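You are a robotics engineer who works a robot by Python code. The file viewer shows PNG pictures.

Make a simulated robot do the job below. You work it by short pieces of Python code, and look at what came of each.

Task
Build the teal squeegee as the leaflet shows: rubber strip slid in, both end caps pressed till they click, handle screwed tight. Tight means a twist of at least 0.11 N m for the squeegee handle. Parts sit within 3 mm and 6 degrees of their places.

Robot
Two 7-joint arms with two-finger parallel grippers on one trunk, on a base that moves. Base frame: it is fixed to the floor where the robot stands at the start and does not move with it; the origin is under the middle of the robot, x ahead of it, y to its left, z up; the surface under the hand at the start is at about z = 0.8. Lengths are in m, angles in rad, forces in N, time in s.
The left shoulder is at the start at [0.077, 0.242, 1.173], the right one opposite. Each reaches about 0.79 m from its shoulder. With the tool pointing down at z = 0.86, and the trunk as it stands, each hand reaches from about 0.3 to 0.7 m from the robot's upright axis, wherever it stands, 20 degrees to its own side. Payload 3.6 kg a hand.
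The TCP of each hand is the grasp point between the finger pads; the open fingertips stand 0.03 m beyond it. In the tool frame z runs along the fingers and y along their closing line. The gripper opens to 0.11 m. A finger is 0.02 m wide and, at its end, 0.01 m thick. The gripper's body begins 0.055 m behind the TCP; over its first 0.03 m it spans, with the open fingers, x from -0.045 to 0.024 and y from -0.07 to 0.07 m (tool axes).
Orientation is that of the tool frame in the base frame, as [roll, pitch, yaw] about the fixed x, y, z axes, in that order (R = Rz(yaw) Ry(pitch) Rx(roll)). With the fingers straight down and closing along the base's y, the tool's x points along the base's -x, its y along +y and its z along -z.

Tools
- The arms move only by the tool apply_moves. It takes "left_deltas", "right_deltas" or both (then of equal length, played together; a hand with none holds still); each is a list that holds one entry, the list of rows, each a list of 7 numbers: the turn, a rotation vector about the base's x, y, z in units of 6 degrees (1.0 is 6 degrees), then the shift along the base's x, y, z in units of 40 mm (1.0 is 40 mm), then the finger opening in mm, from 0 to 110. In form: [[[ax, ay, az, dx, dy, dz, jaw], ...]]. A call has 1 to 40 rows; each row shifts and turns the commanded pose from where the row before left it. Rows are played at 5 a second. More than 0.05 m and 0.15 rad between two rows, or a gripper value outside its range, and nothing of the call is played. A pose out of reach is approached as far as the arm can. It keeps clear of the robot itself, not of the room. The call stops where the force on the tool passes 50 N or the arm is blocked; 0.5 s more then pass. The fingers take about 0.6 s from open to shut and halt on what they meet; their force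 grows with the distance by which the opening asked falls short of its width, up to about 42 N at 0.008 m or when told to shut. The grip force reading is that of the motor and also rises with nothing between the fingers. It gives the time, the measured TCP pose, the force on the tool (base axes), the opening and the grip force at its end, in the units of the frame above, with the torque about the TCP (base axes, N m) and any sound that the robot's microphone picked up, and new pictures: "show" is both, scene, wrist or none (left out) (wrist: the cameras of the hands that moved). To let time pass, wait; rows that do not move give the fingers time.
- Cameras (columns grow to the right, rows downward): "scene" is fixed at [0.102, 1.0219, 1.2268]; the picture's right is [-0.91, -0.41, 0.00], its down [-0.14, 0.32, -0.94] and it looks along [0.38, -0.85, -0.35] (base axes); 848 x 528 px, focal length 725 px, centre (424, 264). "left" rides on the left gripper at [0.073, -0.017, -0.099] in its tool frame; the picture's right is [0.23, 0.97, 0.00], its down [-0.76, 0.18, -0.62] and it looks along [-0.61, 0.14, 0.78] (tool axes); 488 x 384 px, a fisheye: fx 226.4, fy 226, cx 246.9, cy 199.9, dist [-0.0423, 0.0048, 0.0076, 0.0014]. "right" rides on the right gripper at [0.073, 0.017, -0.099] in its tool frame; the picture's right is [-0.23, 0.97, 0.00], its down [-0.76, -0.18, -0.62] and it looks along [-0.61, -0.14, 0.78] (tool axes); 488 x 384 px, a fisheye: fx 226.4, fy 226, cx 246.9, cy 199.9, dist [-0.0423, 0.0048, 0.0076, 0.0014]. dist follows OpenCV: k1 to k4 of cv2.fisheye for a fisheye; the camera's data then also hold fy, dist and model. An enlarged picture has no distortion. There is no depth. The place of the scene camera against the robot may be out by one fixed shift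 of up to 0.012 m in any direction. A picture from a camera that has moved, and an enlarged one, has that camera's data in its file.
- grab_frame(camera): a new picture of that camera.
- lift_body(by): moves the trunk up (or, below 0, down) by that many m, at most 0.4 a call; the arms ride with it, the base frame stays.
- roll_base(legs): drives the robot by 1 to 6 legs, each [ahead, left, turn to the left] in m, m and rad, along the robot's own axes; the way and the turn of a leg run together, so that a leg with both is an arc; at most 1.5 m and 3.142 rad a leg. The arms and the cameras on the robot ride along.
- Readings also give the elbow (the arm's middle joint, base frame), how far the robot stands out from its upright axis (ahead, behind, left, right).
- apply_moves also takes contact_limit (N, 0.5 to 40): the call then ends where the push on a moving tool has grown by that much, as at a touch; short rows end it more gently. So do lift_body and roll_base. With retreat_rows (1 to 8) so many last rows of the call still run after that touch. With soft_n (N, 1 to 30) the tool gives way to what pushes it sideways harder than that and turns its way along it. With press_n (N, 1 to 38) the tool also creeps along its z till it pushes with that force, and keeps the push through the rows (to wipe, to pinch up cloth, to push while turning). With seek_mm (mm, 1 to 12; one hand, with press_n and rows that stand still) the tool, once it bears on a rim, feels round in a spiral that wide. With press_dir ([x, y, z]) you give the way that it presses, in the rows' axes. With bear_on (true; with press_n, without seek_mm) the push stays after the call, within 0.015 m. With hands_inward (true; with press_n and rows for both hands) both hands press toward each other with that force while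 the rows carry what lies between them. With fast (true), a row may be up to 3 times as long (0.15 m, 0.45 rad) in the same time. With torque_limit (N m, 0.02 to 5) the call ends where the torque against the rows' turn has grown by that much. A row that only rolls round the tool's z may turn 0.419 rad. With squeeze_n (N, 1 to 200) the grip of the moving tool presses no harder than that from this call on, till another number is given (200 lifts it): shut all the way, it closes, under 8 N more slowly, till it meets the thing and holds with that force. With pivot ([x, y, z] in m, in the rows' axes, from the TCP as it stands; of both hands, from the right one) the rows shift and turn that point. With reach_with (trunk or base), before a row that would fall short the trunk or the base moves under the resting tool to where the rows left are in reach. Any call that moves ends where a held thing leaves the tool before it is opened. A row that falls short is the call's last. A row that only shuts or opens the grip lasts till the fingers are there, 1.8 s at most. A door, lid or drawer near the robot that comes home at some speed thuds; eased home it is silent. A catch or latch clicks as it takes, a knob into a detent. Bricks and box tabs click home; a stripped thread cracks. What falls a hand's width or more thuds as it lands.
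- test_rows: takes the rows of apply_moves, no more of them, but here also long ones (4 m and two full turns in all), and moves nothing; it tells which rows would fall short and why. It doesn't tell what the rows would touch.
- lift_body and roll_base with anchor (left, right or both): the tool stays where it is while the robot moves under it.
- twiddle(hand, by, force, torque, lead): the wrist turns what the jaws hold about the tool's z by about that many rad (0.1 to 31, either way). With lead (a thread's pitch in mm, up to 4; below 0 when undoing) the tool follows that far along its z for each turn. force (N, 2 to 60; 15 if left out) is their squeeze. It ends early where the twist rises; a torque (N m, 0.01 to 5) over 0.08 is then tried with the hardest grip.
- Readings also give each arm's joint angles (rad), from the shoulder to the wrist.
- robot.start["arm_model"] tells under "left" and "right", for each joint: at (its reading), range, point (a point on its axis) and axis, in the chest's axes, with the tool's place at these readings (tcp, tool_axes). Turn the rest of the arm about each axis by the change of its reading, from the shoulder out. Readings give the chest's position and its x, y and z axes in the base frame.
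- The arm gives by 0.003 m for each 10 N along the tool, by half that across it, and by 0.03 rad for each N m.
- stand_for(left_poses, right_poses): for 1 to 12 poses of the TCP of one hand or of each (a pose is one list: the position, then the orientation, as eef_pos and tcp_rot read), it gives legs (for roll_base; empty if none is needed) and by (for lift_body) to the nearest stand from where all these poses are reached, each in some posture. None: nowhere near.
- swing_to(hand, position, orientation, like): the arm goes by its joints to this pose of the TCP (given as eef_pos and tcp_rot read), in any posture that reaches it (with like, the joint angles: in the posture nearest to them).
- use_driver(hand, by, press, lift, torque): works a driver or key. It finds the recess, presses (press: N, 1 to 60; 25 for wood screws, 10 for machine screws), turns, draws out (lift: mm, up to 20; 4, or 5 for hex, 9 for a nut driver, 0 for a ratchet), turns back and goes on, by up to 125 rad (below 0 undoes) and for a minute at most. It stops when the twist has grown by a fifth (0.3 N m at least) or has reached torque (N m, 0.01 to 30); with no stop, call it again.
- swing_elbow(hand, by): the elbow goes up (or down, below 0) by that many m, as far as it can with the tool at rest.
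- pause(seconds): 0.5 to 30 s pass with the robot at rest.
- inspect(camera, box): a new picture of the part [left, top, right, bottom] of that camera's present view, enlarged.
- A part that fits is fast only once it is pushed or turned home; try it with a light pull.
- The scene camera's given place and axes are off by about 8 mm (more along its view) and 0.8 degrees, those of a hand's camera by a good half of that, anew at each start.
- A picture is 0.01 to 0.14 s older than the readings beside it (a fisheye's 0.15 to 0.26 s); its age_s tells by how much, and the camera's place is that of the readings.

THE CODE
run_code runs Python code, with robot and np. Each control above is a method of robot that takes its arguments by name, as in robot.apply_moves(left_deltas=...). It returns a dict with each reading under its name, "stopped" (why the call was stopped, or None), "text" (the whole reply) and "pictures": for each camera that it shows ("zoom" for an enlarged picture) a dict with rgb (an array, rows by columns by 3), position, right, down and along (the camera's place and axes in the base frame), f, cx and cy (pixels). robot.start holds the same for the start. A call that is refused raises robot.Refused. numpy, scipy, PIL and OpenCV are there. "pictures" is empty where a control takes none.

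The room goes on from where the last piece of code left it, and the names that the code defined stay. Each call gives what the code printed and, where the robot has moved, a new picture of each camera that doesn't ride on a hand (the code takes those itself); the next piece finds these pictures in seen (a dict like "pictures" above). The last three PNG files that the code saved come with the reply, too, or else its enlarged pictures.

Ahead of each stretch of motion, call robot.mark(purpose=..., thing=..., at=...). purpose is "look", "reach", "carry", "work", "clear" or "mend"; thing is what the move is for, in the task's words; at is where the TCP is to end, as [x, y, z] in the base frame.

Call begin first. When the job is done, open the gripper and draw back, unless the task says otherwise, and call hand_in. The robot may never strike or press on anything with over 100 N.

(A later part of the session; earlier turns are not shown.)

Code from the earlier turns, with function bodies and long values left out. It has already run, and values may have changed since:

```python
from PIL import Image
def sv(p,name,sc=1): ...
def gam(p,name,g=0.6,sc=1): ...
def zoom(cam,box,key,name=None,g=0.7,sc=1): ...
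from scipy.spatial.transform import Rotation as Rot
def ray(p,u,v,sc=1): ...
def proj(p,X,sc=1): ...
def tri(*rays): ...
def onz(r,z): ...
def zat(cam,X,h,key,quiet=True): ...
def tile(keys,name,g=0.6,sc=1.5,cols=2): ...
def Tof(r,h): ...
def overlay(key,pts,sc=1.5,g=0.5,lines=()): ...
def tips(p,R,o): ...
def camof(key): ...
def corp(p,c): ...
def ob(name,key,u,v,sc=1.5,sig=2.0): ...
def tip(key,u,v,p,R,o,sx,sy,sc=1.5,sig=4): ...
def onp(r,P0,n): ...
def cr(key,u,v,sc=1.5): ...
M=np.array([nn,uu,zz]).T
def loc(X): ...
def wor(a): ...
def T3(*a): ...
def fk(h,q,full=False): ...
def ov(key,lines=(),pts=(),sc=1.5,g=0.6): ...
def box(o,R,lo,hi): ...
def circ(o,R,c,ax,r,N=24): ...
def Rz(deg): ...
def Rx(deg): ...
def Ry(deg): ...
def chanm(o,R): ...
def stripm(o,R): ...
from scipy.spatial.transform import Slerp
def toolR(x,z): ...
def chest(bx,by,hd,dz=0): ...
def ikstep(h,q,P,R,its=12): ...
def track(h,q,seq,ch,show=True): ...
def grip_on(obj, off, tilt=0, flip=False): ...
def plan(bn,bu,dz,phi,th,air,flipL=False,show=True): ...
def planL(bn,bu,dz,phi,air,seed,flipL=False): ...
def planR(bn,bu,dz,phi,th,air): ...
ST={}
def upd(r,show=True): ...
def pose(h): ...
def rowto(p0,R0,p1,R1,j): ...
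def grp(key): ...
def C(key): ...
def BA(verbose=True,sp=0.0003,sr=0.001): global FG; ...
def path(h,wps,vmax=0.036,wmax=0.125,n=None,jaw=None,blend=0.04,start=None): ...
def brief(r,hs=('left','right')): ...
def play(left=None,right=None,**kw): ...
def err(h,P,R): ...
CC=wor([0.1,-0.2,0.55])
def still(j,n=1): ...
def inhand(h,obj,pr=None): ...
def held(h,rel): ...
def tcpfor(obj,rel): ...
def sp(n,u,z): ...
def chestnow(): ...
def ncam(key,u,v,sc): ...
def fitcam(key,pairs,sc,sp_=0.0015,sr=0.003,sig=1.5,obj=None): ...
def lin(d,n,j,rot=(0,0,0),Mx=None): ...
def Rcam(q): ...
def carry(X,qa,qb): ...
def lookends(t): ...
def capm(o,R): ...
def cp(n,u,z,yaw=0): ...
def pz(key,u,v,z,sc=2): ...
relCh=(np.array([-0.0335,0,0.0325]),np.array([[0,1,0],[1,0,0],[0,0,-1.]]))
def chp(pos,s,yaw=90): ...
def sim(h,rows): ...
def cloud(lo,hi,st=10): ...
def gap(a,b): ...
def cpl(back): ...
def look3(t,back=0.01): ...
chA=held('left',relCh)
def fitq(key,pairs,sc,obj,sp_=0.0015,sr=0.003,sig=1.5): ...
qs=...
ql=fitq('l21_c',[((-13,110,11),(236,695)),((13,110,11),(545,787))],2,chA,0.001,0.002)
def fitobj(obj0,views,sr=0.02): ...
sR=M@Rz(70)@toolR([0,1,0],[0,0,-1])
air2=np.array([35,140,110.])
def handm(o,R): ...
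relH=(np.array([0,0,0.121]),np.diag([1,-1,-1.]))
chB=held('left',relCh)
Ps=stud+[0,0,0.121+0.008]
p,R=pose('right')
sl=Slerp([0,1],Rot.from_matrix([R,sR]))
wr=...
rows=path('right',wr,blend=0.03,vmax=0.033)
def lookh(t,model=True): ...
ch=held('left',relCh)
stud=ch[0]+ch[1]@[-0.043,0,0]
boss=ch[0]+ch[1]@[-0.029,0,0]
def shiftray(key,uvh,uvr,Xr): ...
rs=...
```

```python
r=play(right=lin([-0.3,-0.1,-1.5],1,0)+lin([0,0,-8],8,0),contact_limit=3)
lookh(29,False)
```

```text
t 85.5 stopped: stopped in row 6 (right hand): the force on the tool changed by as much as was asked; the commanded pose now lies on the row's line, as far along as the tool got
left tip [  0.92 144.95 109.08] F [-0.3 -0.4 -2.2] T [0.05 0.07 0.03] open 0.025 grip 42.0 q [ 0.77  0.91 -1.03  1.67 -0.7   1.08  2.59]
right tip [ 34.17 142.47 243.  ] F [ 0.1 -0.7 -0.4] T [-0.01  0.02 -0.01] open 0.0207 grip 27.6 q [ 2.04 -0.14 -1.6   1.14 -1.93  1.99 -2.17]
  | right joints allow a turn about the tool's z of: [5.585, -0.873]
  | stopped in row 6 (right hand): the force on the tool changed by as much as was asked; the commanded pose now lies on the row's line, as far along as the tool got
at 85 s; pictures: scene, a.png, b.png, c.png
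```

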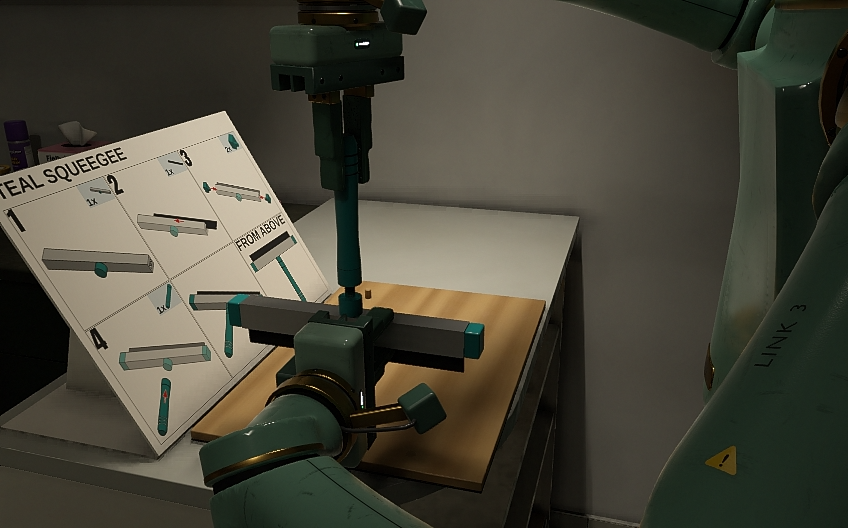

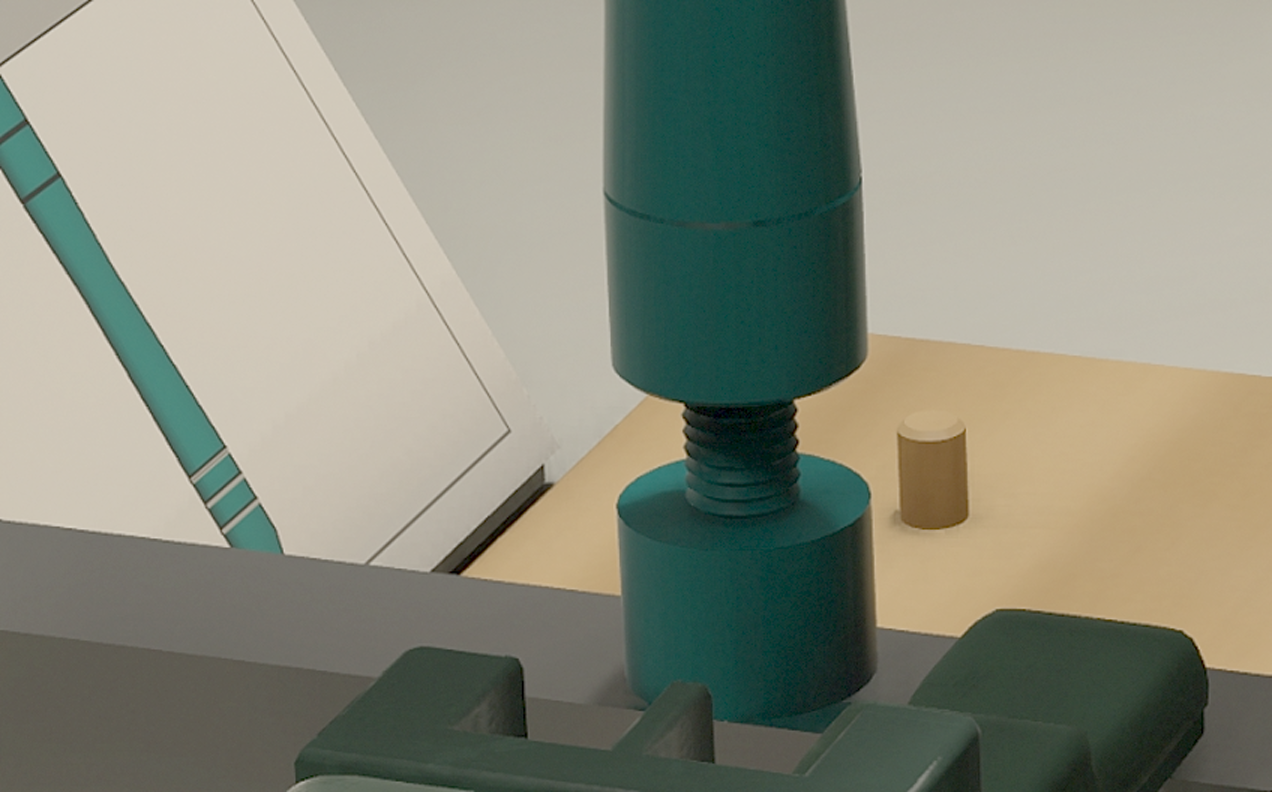

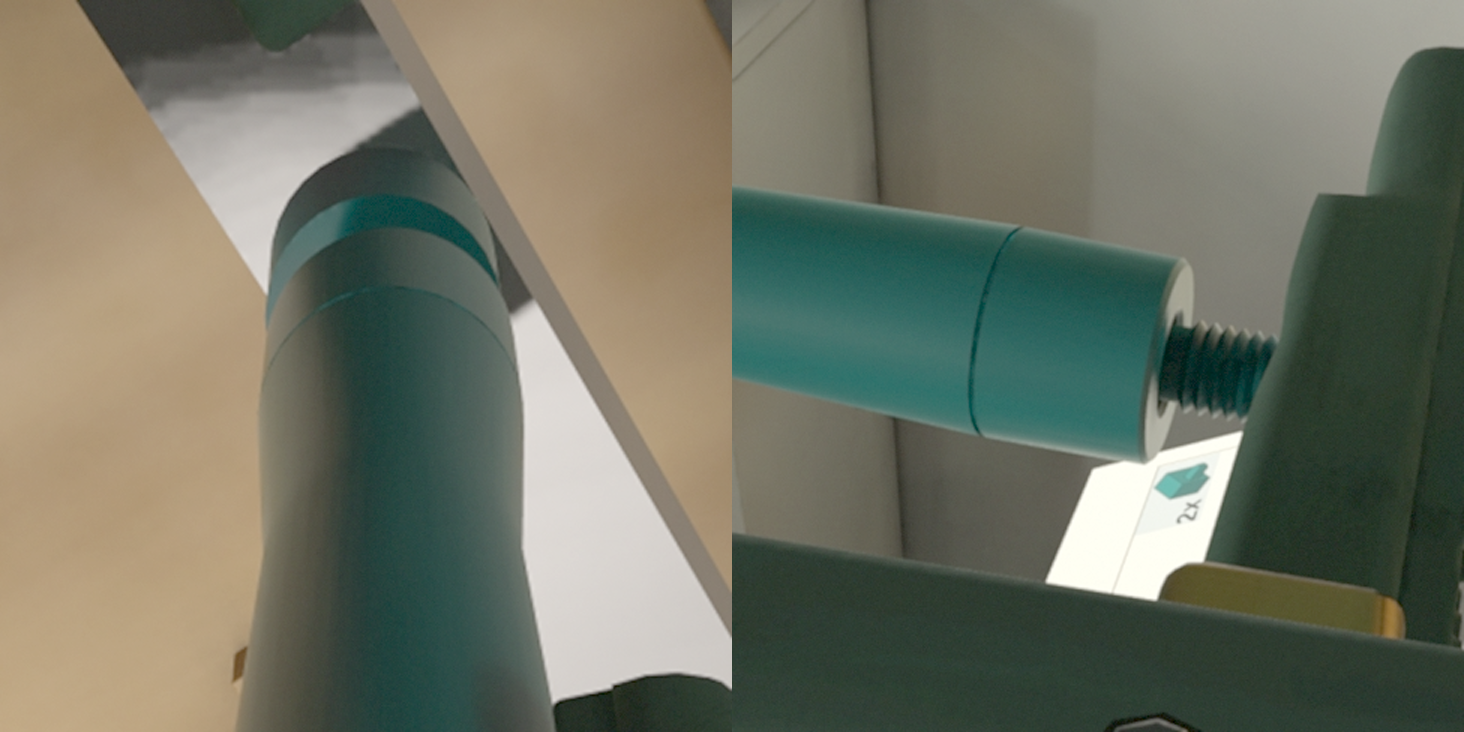

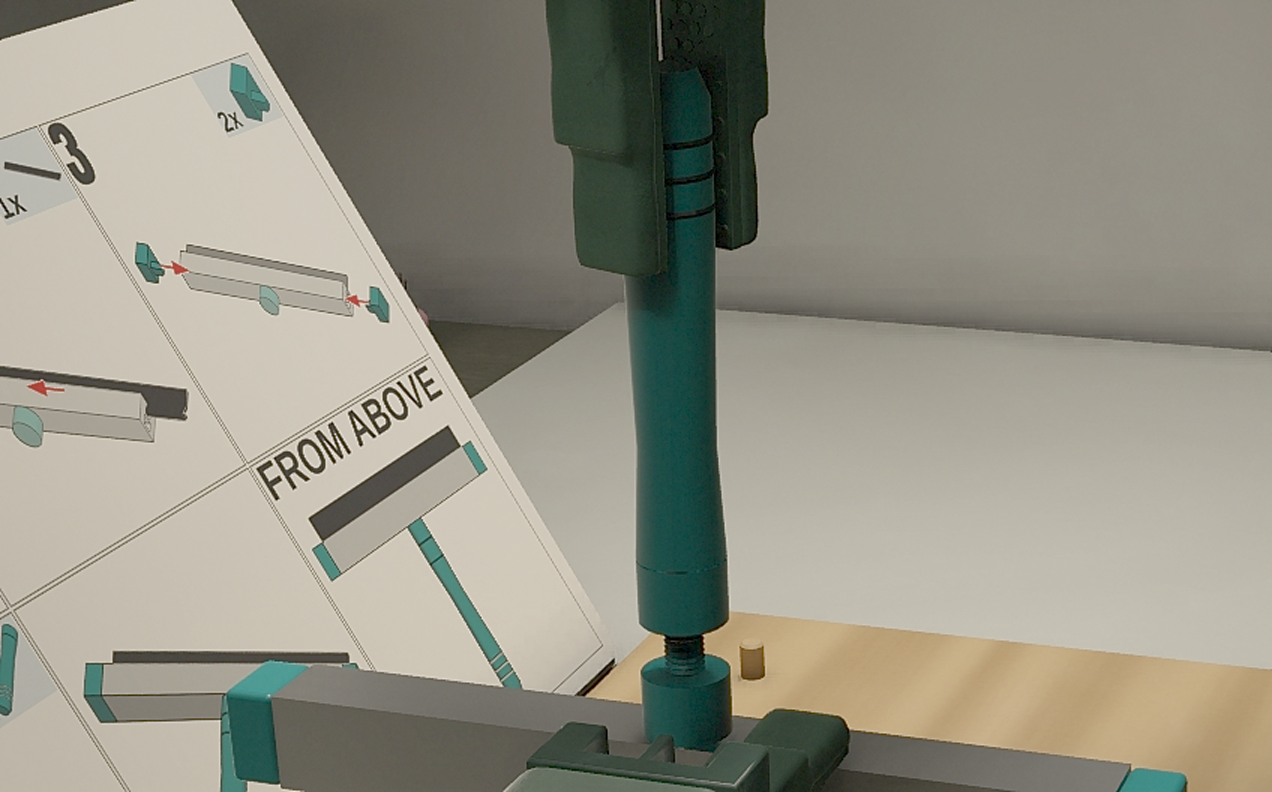

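```python
p,R=pose('right')
robot.mark(purpose='work',thing='squeegee handle',at=(p-[0,0,0.013]).tolist())
rows=still(0,3)+[[0,0,-1.5,0,0,0,0]]+[[0,0,-3.1,0,0,0,0]]*14+[[0,0,-1.5,0,0,0,0]]
r=play(right=rows,press_n=4,torque_limit=0.12)
def gapm(t):
    zoom('scene',[290,250,410,325],f's{t}',None); Image.fromarray(ov(f's{t}',[],g=.5)).save('a.png')
    zoom('left',[115,145,205,235],f'l{t}_c',None); Image.fromarray(ov(f'l{t}_c',[],g=0.5)).save('b.png')
import io,contextlib
def quiet(f,*a):
    with contextlib.redirect_stdout(io.StringIO()): return f(*a)
quiet(gapm,30)
```

```text
t 89.8 stopped: None
left tip [  1.97 144.   108.72] F [-1.6  1.3 -5.7] T [ 0.14  0.05 -0.02] open 0.025 grip 41.9 q [ 0.77  0.91 -1.03  1.67 -0.7   1.08  2.59]
right tip [ 35.21 141.49 237.8 ] F [ 2.  -1.3  3.3] T [-0.16 -0.12  0.01] open 0.0207 grip 27.9 q [ 1.78 -0.16 -1.25  1.16 -2.56  2.38  2.49]
  | right joints allow a turn about the tool's z of: [0.698, -5.585]
at 90 s; pictures: scene, a.png, b.png
```

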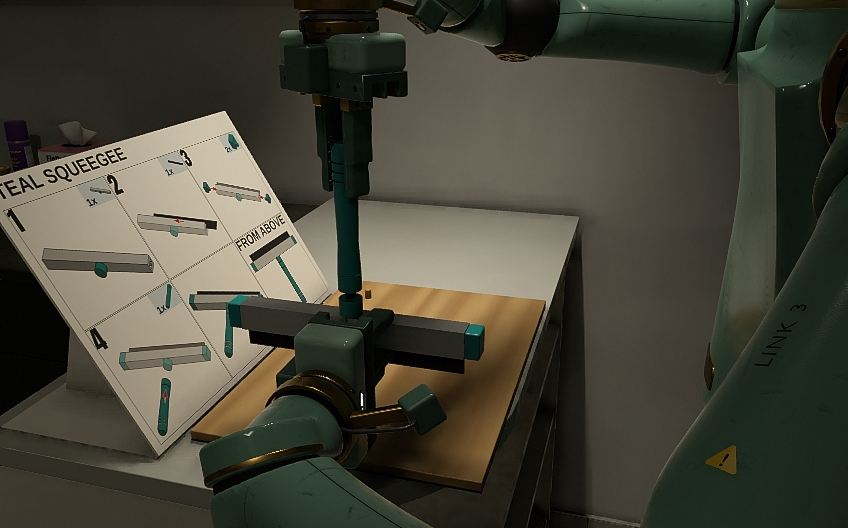

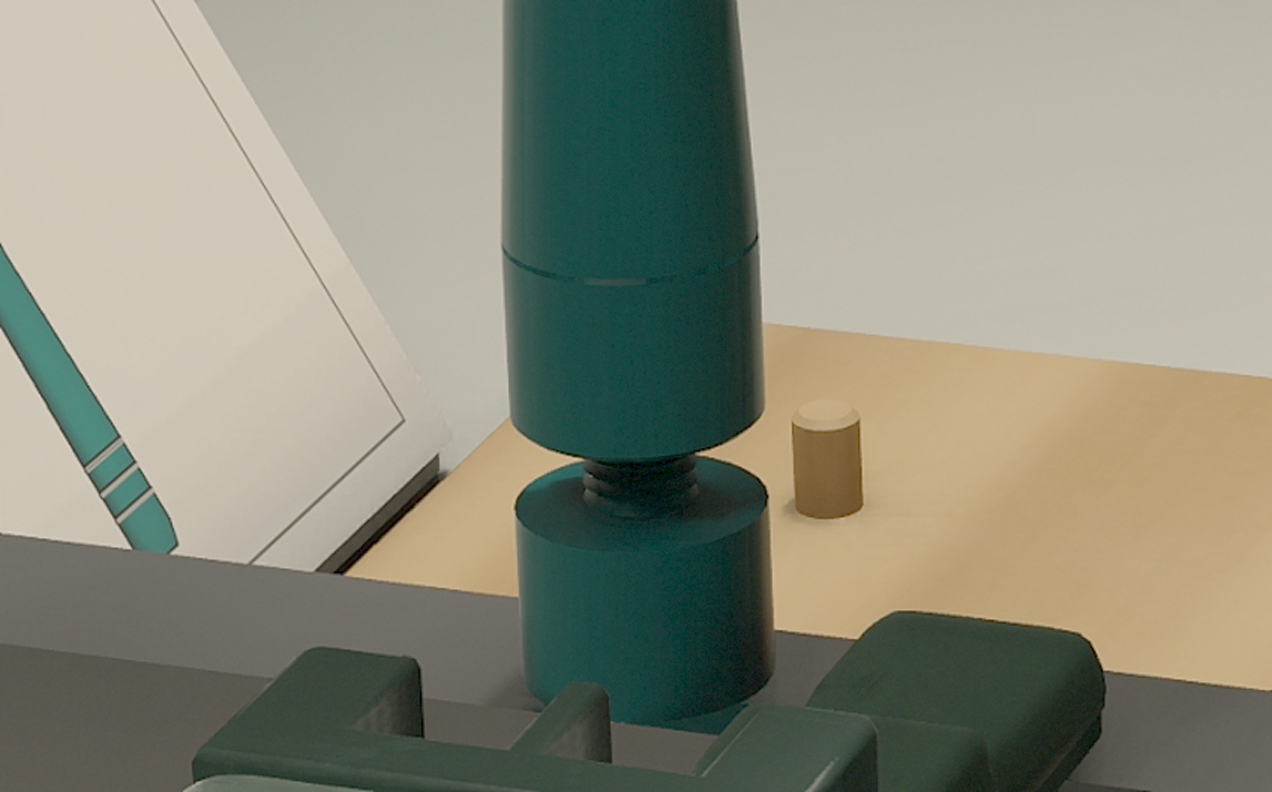

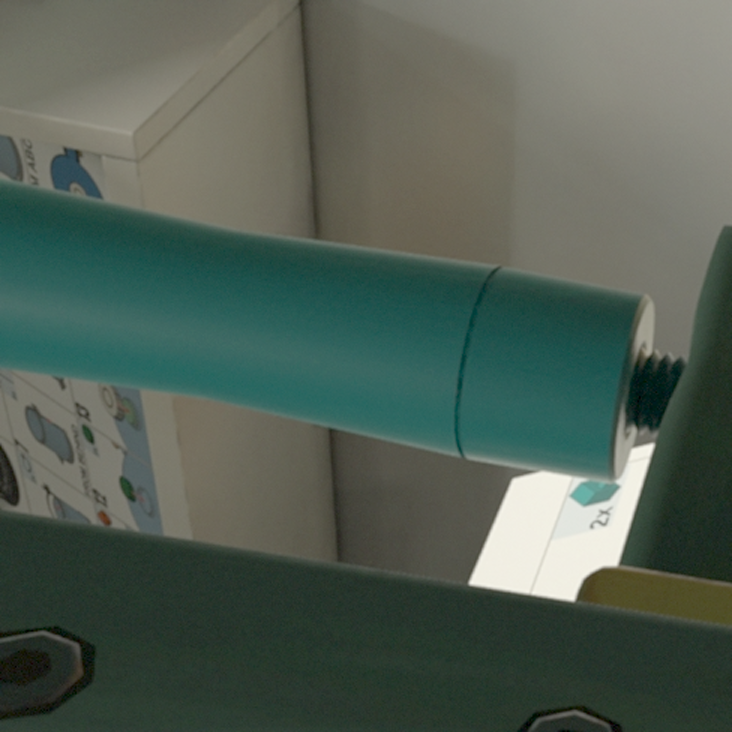

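```python
r=upd(robot.twiddle(hand='right',by=9.4,force=20,torque=0.17,lead=1.5),False); brief(r)
quiet(gapm,31)
```

```text
t 112.8 stopped: None
left tip [  2.49 144.13 108.75] F [-0.9 -0.5 -2.2] T [0.05 0.07 0.02] open 0.025 grip 41.1 q [ 0.78  0.91 -1.03  1.68 -0.7   1.08  2.59]
right tip [ 34.9  141.85 234.51] F [ 0.4  0.6 -0.1] T [-0.01  0.06 -0.01] open 0.0329 grip 0.0 q [ 2.04 -0.12 -1.63  1.18 -1.88  1.93  2.68]
  | left_mean force: [0.01, -0.39, -1.63]
  | right_mean force: [-0.14, 0.71, -0.11]
  | fingers rolled: 9.407
  | strokes: 4
at 113 s; pictures: scene, a.png, b.png
```

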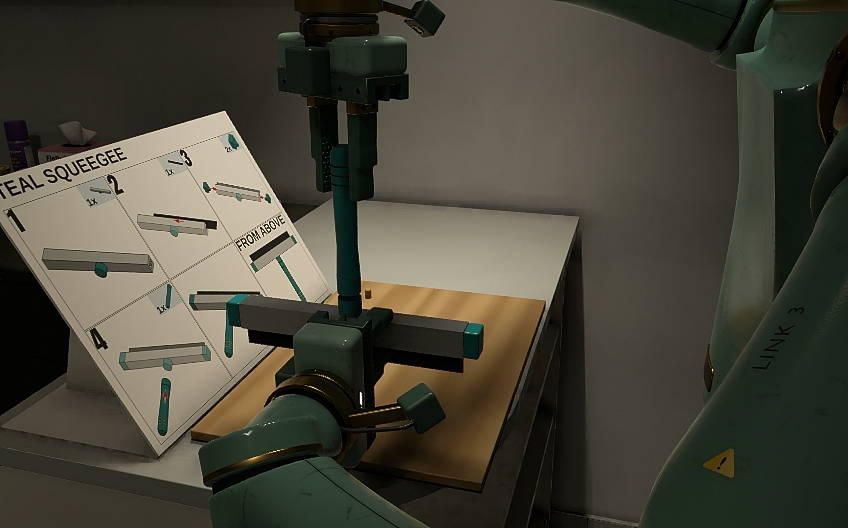

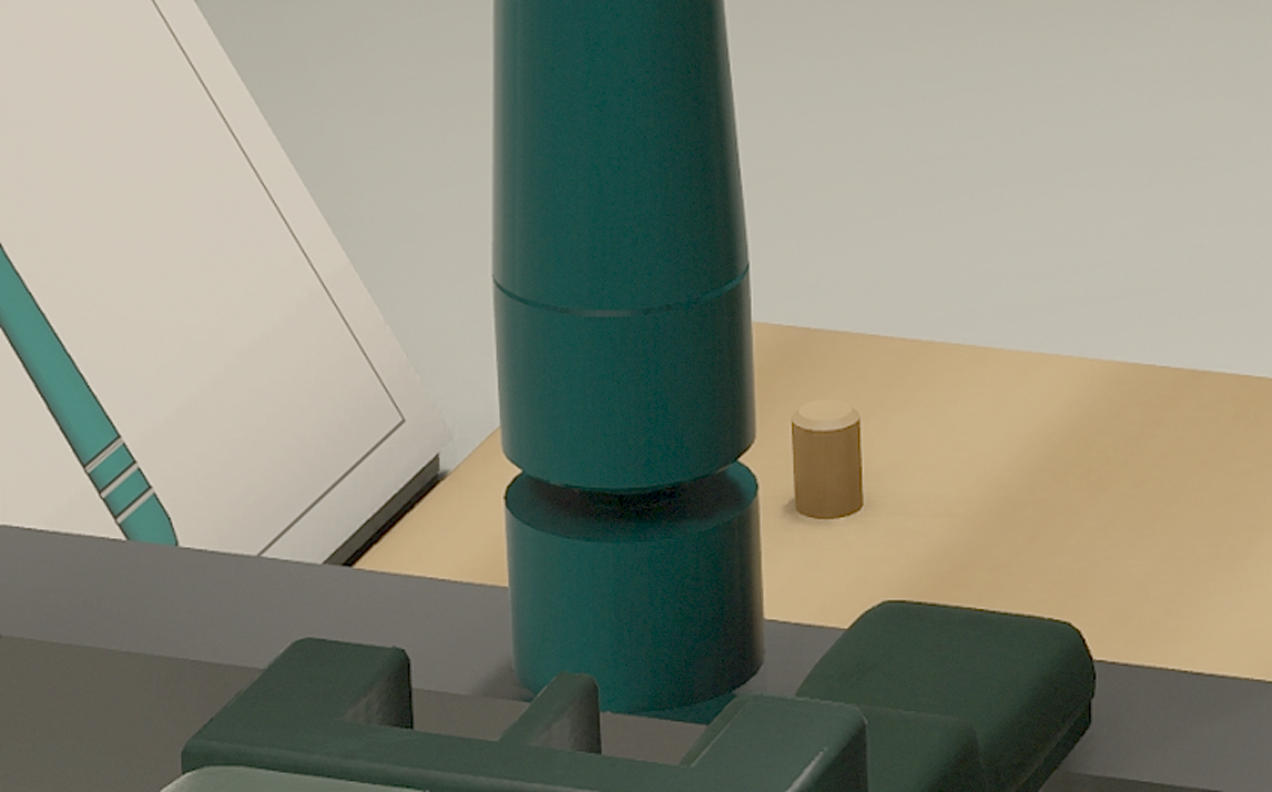

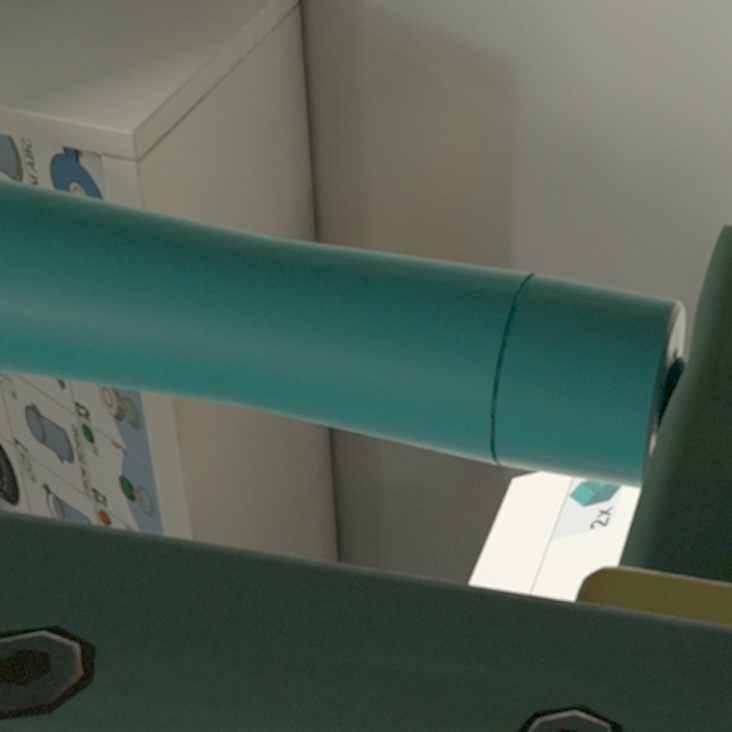

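```python
r=upd(robot.twiddle(hand='right',by=16,force=20,torque=0.17,lead=2.5),False); brief(r)
quiet(gapm,32)
```

```text
t 146.4 stopped: the twist at the wrist rose to the torque asked for
left tip [  2.28 144.06 108.75] F [ 0.3 -0.  -2.3] T [ 0.03  0.04 -0.01] open 0.025 grip 41.9 q [ 0.78  0.91 -1.03  1.68 -0.7   1.08  2.59]
right tip [ 35.62 141.38 230.  ] F [ 0.1 -0.5  0.9] T [-0.02 -0.02  0.  ] open 0.0329 grip 0.0 q [ 2.16 -0.15 -1.83  1.18 -1.61  1.75 -0.16]
  | left_mean force: [-0.17, -0.17, -1.94]
  | right_mean force: [0.43, 0.1, 0.43]
  | fingers rolled: 10.734
  | strokes: 6
  | stopped: the twist at the wrist rose to the torque asked for
at 146 s; pictures: scene, a.png, b.png
```

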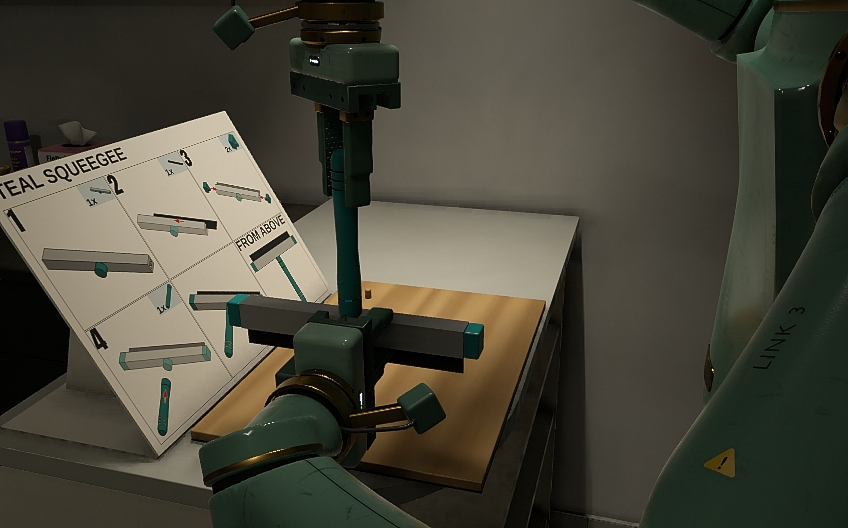

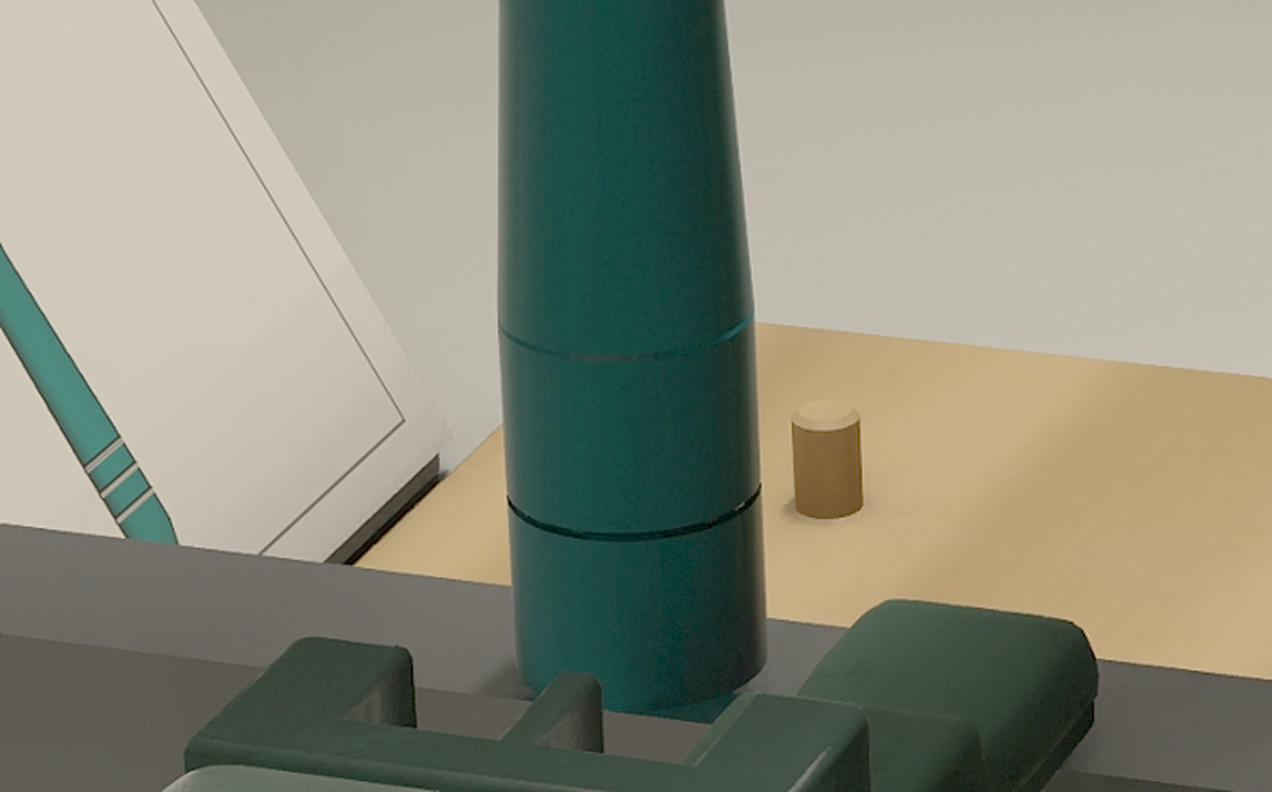

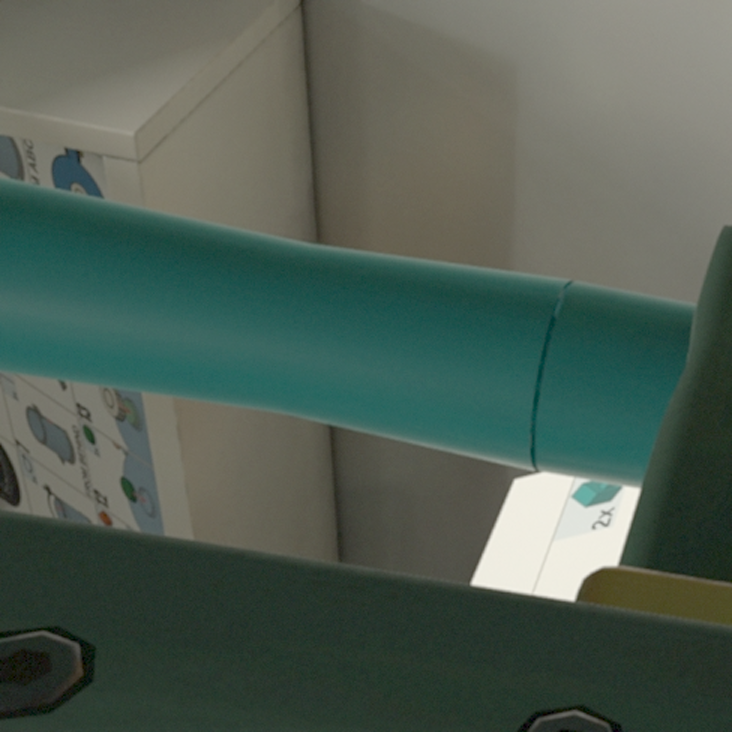

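```python
X,e=tri(ray(qs,592,727,1.5),ray(ql,710,874,2)); print('blade corner in channel frame',chA[1].T@(X-chA[0])*1000,e)
p,R=pose('right')
wr=[(p+[0,0,0.065],R,60),(wor([-20,-230,310]),M@toolR([0.5,1,0],[0,0,-1]),80)]
rR=path('right',wr,blend=0.02,vmax=0.035)
a0=np.array([42,0,45.]); 
wl=[chp(a0*(1-s)+air2*s+np.array([0,0,35])*np.sin(np.pi*s),s) for s in(0.75,0.5,0.25,0)]+[chp([42,0,8],0)]
rL=path('left',wl,blend=0.025,vmax=0.032,wmax=0.12)
CHC=np.vstack([cloud((-13,-123,-11),(33,123,11)),cloud((-164,-11,-11),(-13,11,11))])
k=8; n=k+len(rL)
RL_=still(0,k)+rL; RR_=rR+still(80,n-len(rR))
print(len(rR),n,[gap(a,b) for a,b in zip(sim('left',RL_),sim('right',RR_))])
print(robot.test_rows(left_deltas=[RL_],right_deltas=[RR_])['text'])
track('left',ST['left_joint angles'],[('l',*w) for w in wl],chestnow())
print([np.round(loc(a)).tolist() for a,b in sim('right',rR)][:5])
```

```text
blade corner in channel frame [ 33.6866 107.9376  -1.2967] [0.0, 0.0]
15 30 [(85, 1, 87), (104, 3, 87), (130, 18, 87), (149, 22, 87), (154, 42, 87), (166, 72, 87), (183, 104, 87), (205, 138, 87), (226, 164, 87), (248, 176, 87), (268, 182, 88), (289, 191, 90), (311, 202, 92), (326, 209, 93), (325, 212, 92), (309, 210, 91), (295, 199, 91), (282, 192, 91), (270, 190, 89), (257, 193, 84), (243, 197, 80), (231, 204, 77), (218, 215, 73), (197, 231, 67), (180, 240, 60), (169, 241, 54), (163, 244, 49), (167, 255, 37), (178, 272, 19), (185, 282, 8)]
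every row is in reach
left l          err   0.0 margin 0.28 [ 1.38  0.77 -1.51  1.53 -0.97  1.35  2.72] elbow [-136.  485.  265.]
left l          err   0.0 margin 0.29 [ 1.69  0.47 -1.76  1.35 -1.24  1.62  2.58] elbow [-75. 404. 330.]
left l          err   0.0 margin 0.44 [ 1.79  0.22 -1.85  1.31 -1.55  1.66  2.44] elbow [-55. 329. 358.]
left l          err   0.0 margin 0.51 [ 1.77  0.11 -1.88  1.45 -1.94  1.51  2.46] elbow [-53. 294. 350.]
left l          err   0.0 margin 0.51 [ 1.65  0.11 -1.84  1.41 -2.06  1.53  2.45] elbow [-54. 293. 313.]
[[35.0, 141.0, 272.0], [35.0, 141.0, 296.0], [34.0, 134.0, 321.0], [30.0, 104.0, 323.0], [25.0, 71.0, 322.0]]
at 146 s; pictures: scene
```

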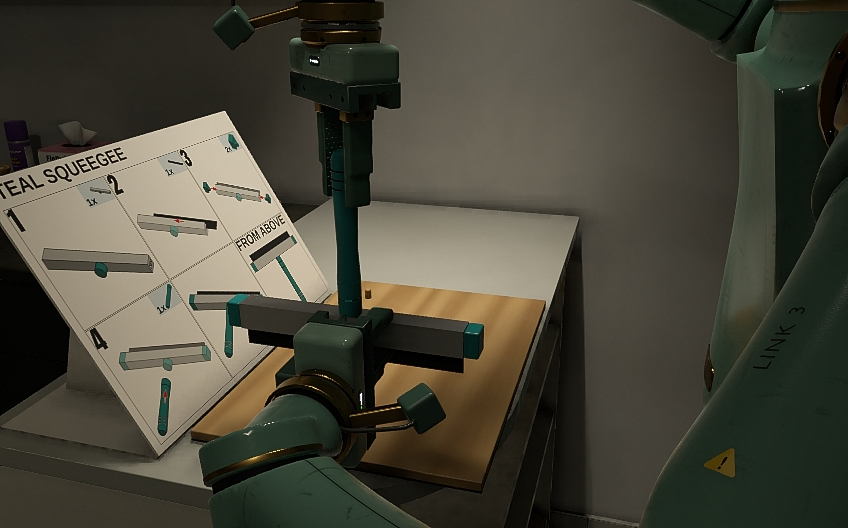

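```python
ch=held('left',relCh)
zat('scene',ch[0]+ch[1]@[0.012,0.105,0],55,'s33'); Image.fromarray(ov('s33',[],g=.4)).save('a.png')
quiet(zoom,'left',[240,0,330,80],'l33_c',None); Image.fromarray(ov('l33_c',[],sc=2,g=0.5)).save('c.png')
zat('scene',ch[0]+ch[1]@[0.012,-0.105,0],55,'s33b'); Image.fromarray(ov('s33b',[],g=.4)).save('b.png')
```

```text
at 146 s; pictures: a.png, c.png, b.png
```

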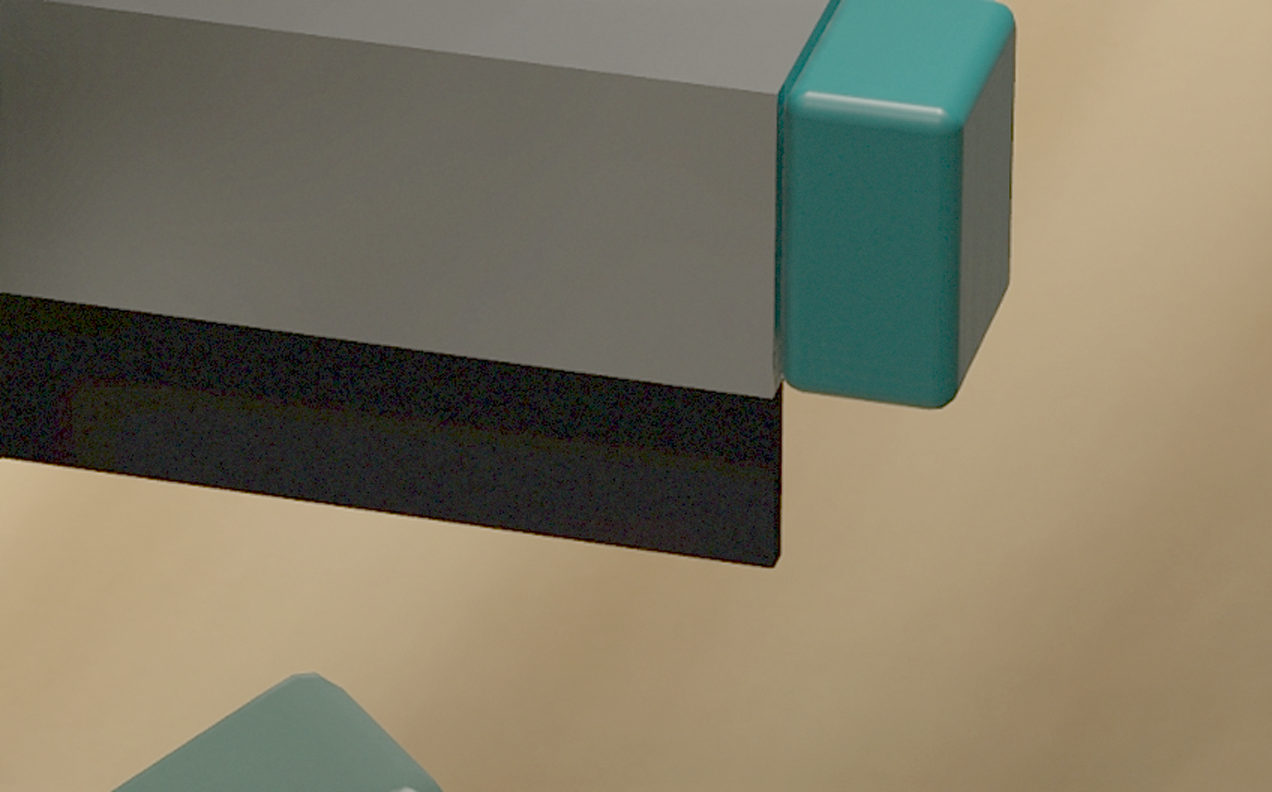

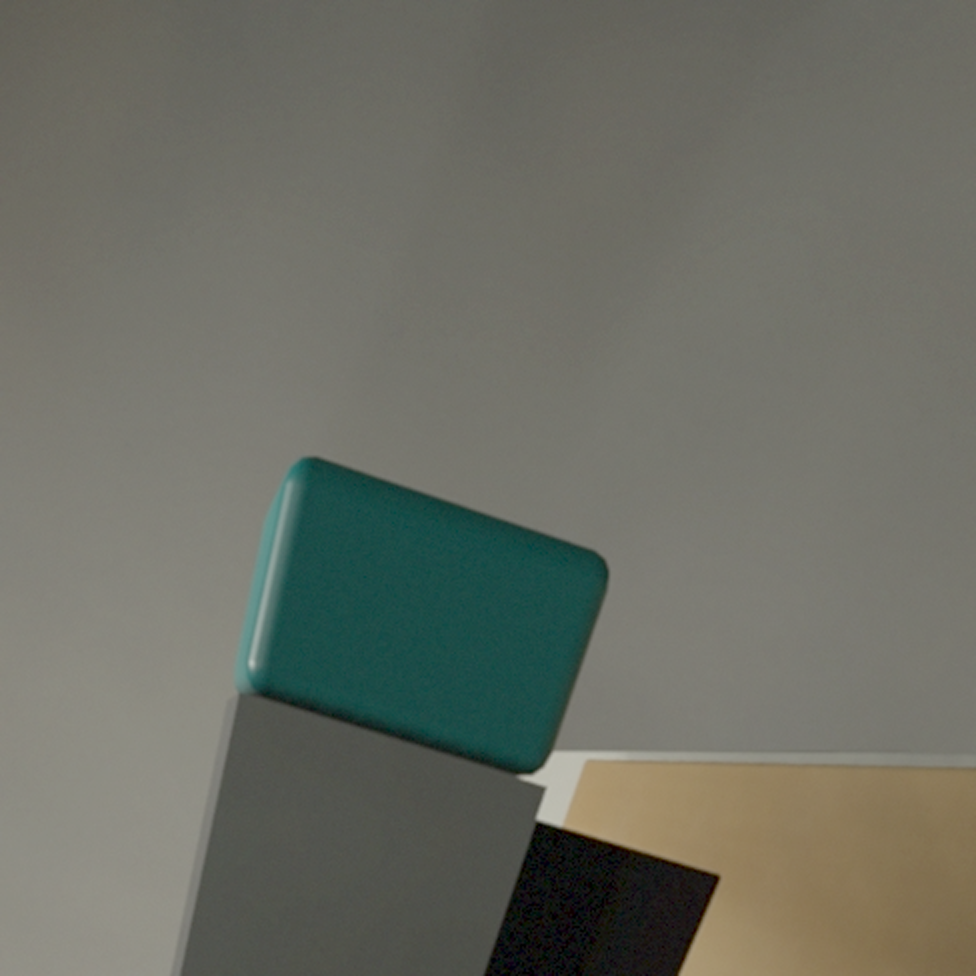

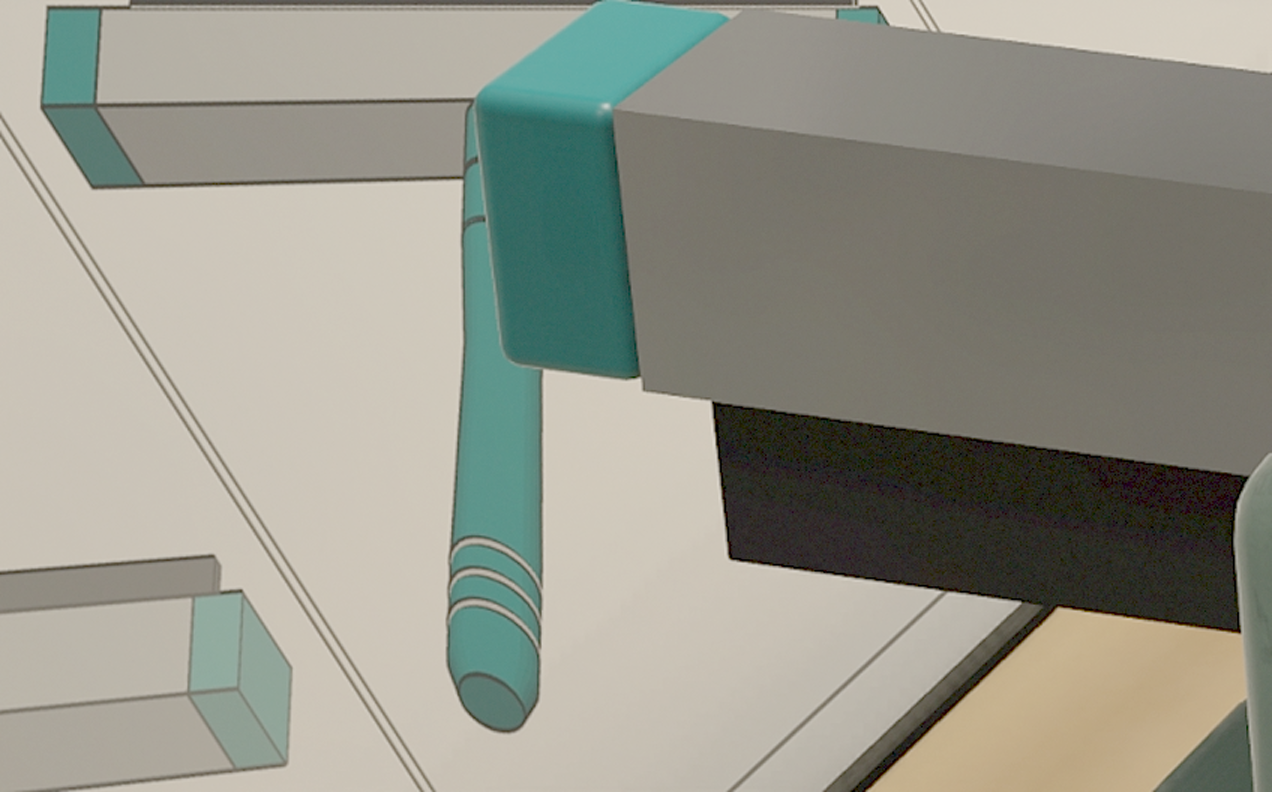

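```python
psi=-23; cfin=np.array([43.9,3.1,0])
def chq(pos,s): return tcpfor((wor(pos),M@Rz(psi+(90-psi)*s)@Ry(90*s)),relCh)
a0=cfin+[0,0,45]
wl=[chq(a0*(1-s)+air2*s+np.array([0,0,30])*np.sin(np.pi*s),s) for s in(0.75,0.5,0.25,0)]+[chq(cfin+[-1,0,10],0)]
rL=path('left',wl,blend=0.025,vmax=0.032,wmax=0.125)
for q in rR: q[6]=max(q[6],50)
k=7; n=k+len(rL)
RL_=still(0,k)+rL; RR_=rR+still(80,n-len(rR))
print(n,[gap(a,b) for a,b in zip(sim('left',RL_),sim('right',RR_))])
t=robot.test_rows(left_deltas=[RL_],right_deltas=[RR_])['text']; print(t)
if t.startswith('every'):
    robot.mark(purpose='carry',thing='teal squeegee',at=chq(cfin,0)[0].tolist())
    r=play(left=RL_,right=RR_); err('left',*wl[-1])
    def lookb(t):
        ch=held('left',relCh); X=wor([108.5,74,1]); mm=chanm(*ch)+box(CC,M,(108.5,66,-11),(118.5,74,1))
        zat('scene',X+M@[-0.01,0.005,0],45,f's{t}'); Image.fromarray(ov(f's{t}',mm,g=.45)).save('a.png')
        quiet(zoom,'left',[240,20,360,140],f'l{t}_c',None); Image.fromarray(ov(f'l{t}_c',[],sc=2,g=0.5)).save('b.png')
        zat('left',X,20,f'l{t}_b'); Image.fromarray(ov(f'l{t}_b',[],sc=2,g=0.5)).save('c.png')
    lookb(34)
```

```text
31 [(85, 1, 87), (104, 3, 87), (130, 18, 87), (149, 22, 87), (154, 42, 87), (166, 72, 87), (183, 104, 87), (203, 131, 86), (223, 151, 86), (243, 166, 86), (264, 176, 86), (288, 187, 88), (312, 202, 90), (325, 213, 89), (320, 220, 87), (307, 216, 86), (294, 211, 86), (283, 210, 86), (270, 213, 84), (257, 219, 80), (246, 226, 76), (236, 237, 73), (217, 236, 71), (197, 234, 68), (184, 233, 62), (176, 233, 56), (173, 236, 52), (168, 241, 48), (166, 253, 38), (175, 269, 21), (182, 279, 10)]
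every row is in reach
t 153.0 stopped: None
left tip [56.34 34.56 13.2 ] F [0.1 0.9 0. ] T [ 0.03 -0.07  0.  ] open 0.025 grip 41.7 q [ 1.66  0.09 -1.85  1.35 -2.02  1.52  2.  ]
right tip [ -20.55 -229.89  279.4 ] F [ 0.1 -0.   0.3] T [-0.01  0.01  0.  ] open 0.0806 grip 0.0 q [ 2.51  0.98 -2.03  1.97 -1.75  1.96 -0.85]
  | left joints allow a turn about the tool's z of: [5.061, -1.396]
  | right joints allow a turn about the tool's z of: [3.84, -2.094]
left err mm [0.17 0.47 0.7 ] deg [ 0.29 -0.35 -0.1 ]
at 153 s; pictures: scene, a.png, b.png, c.png
```

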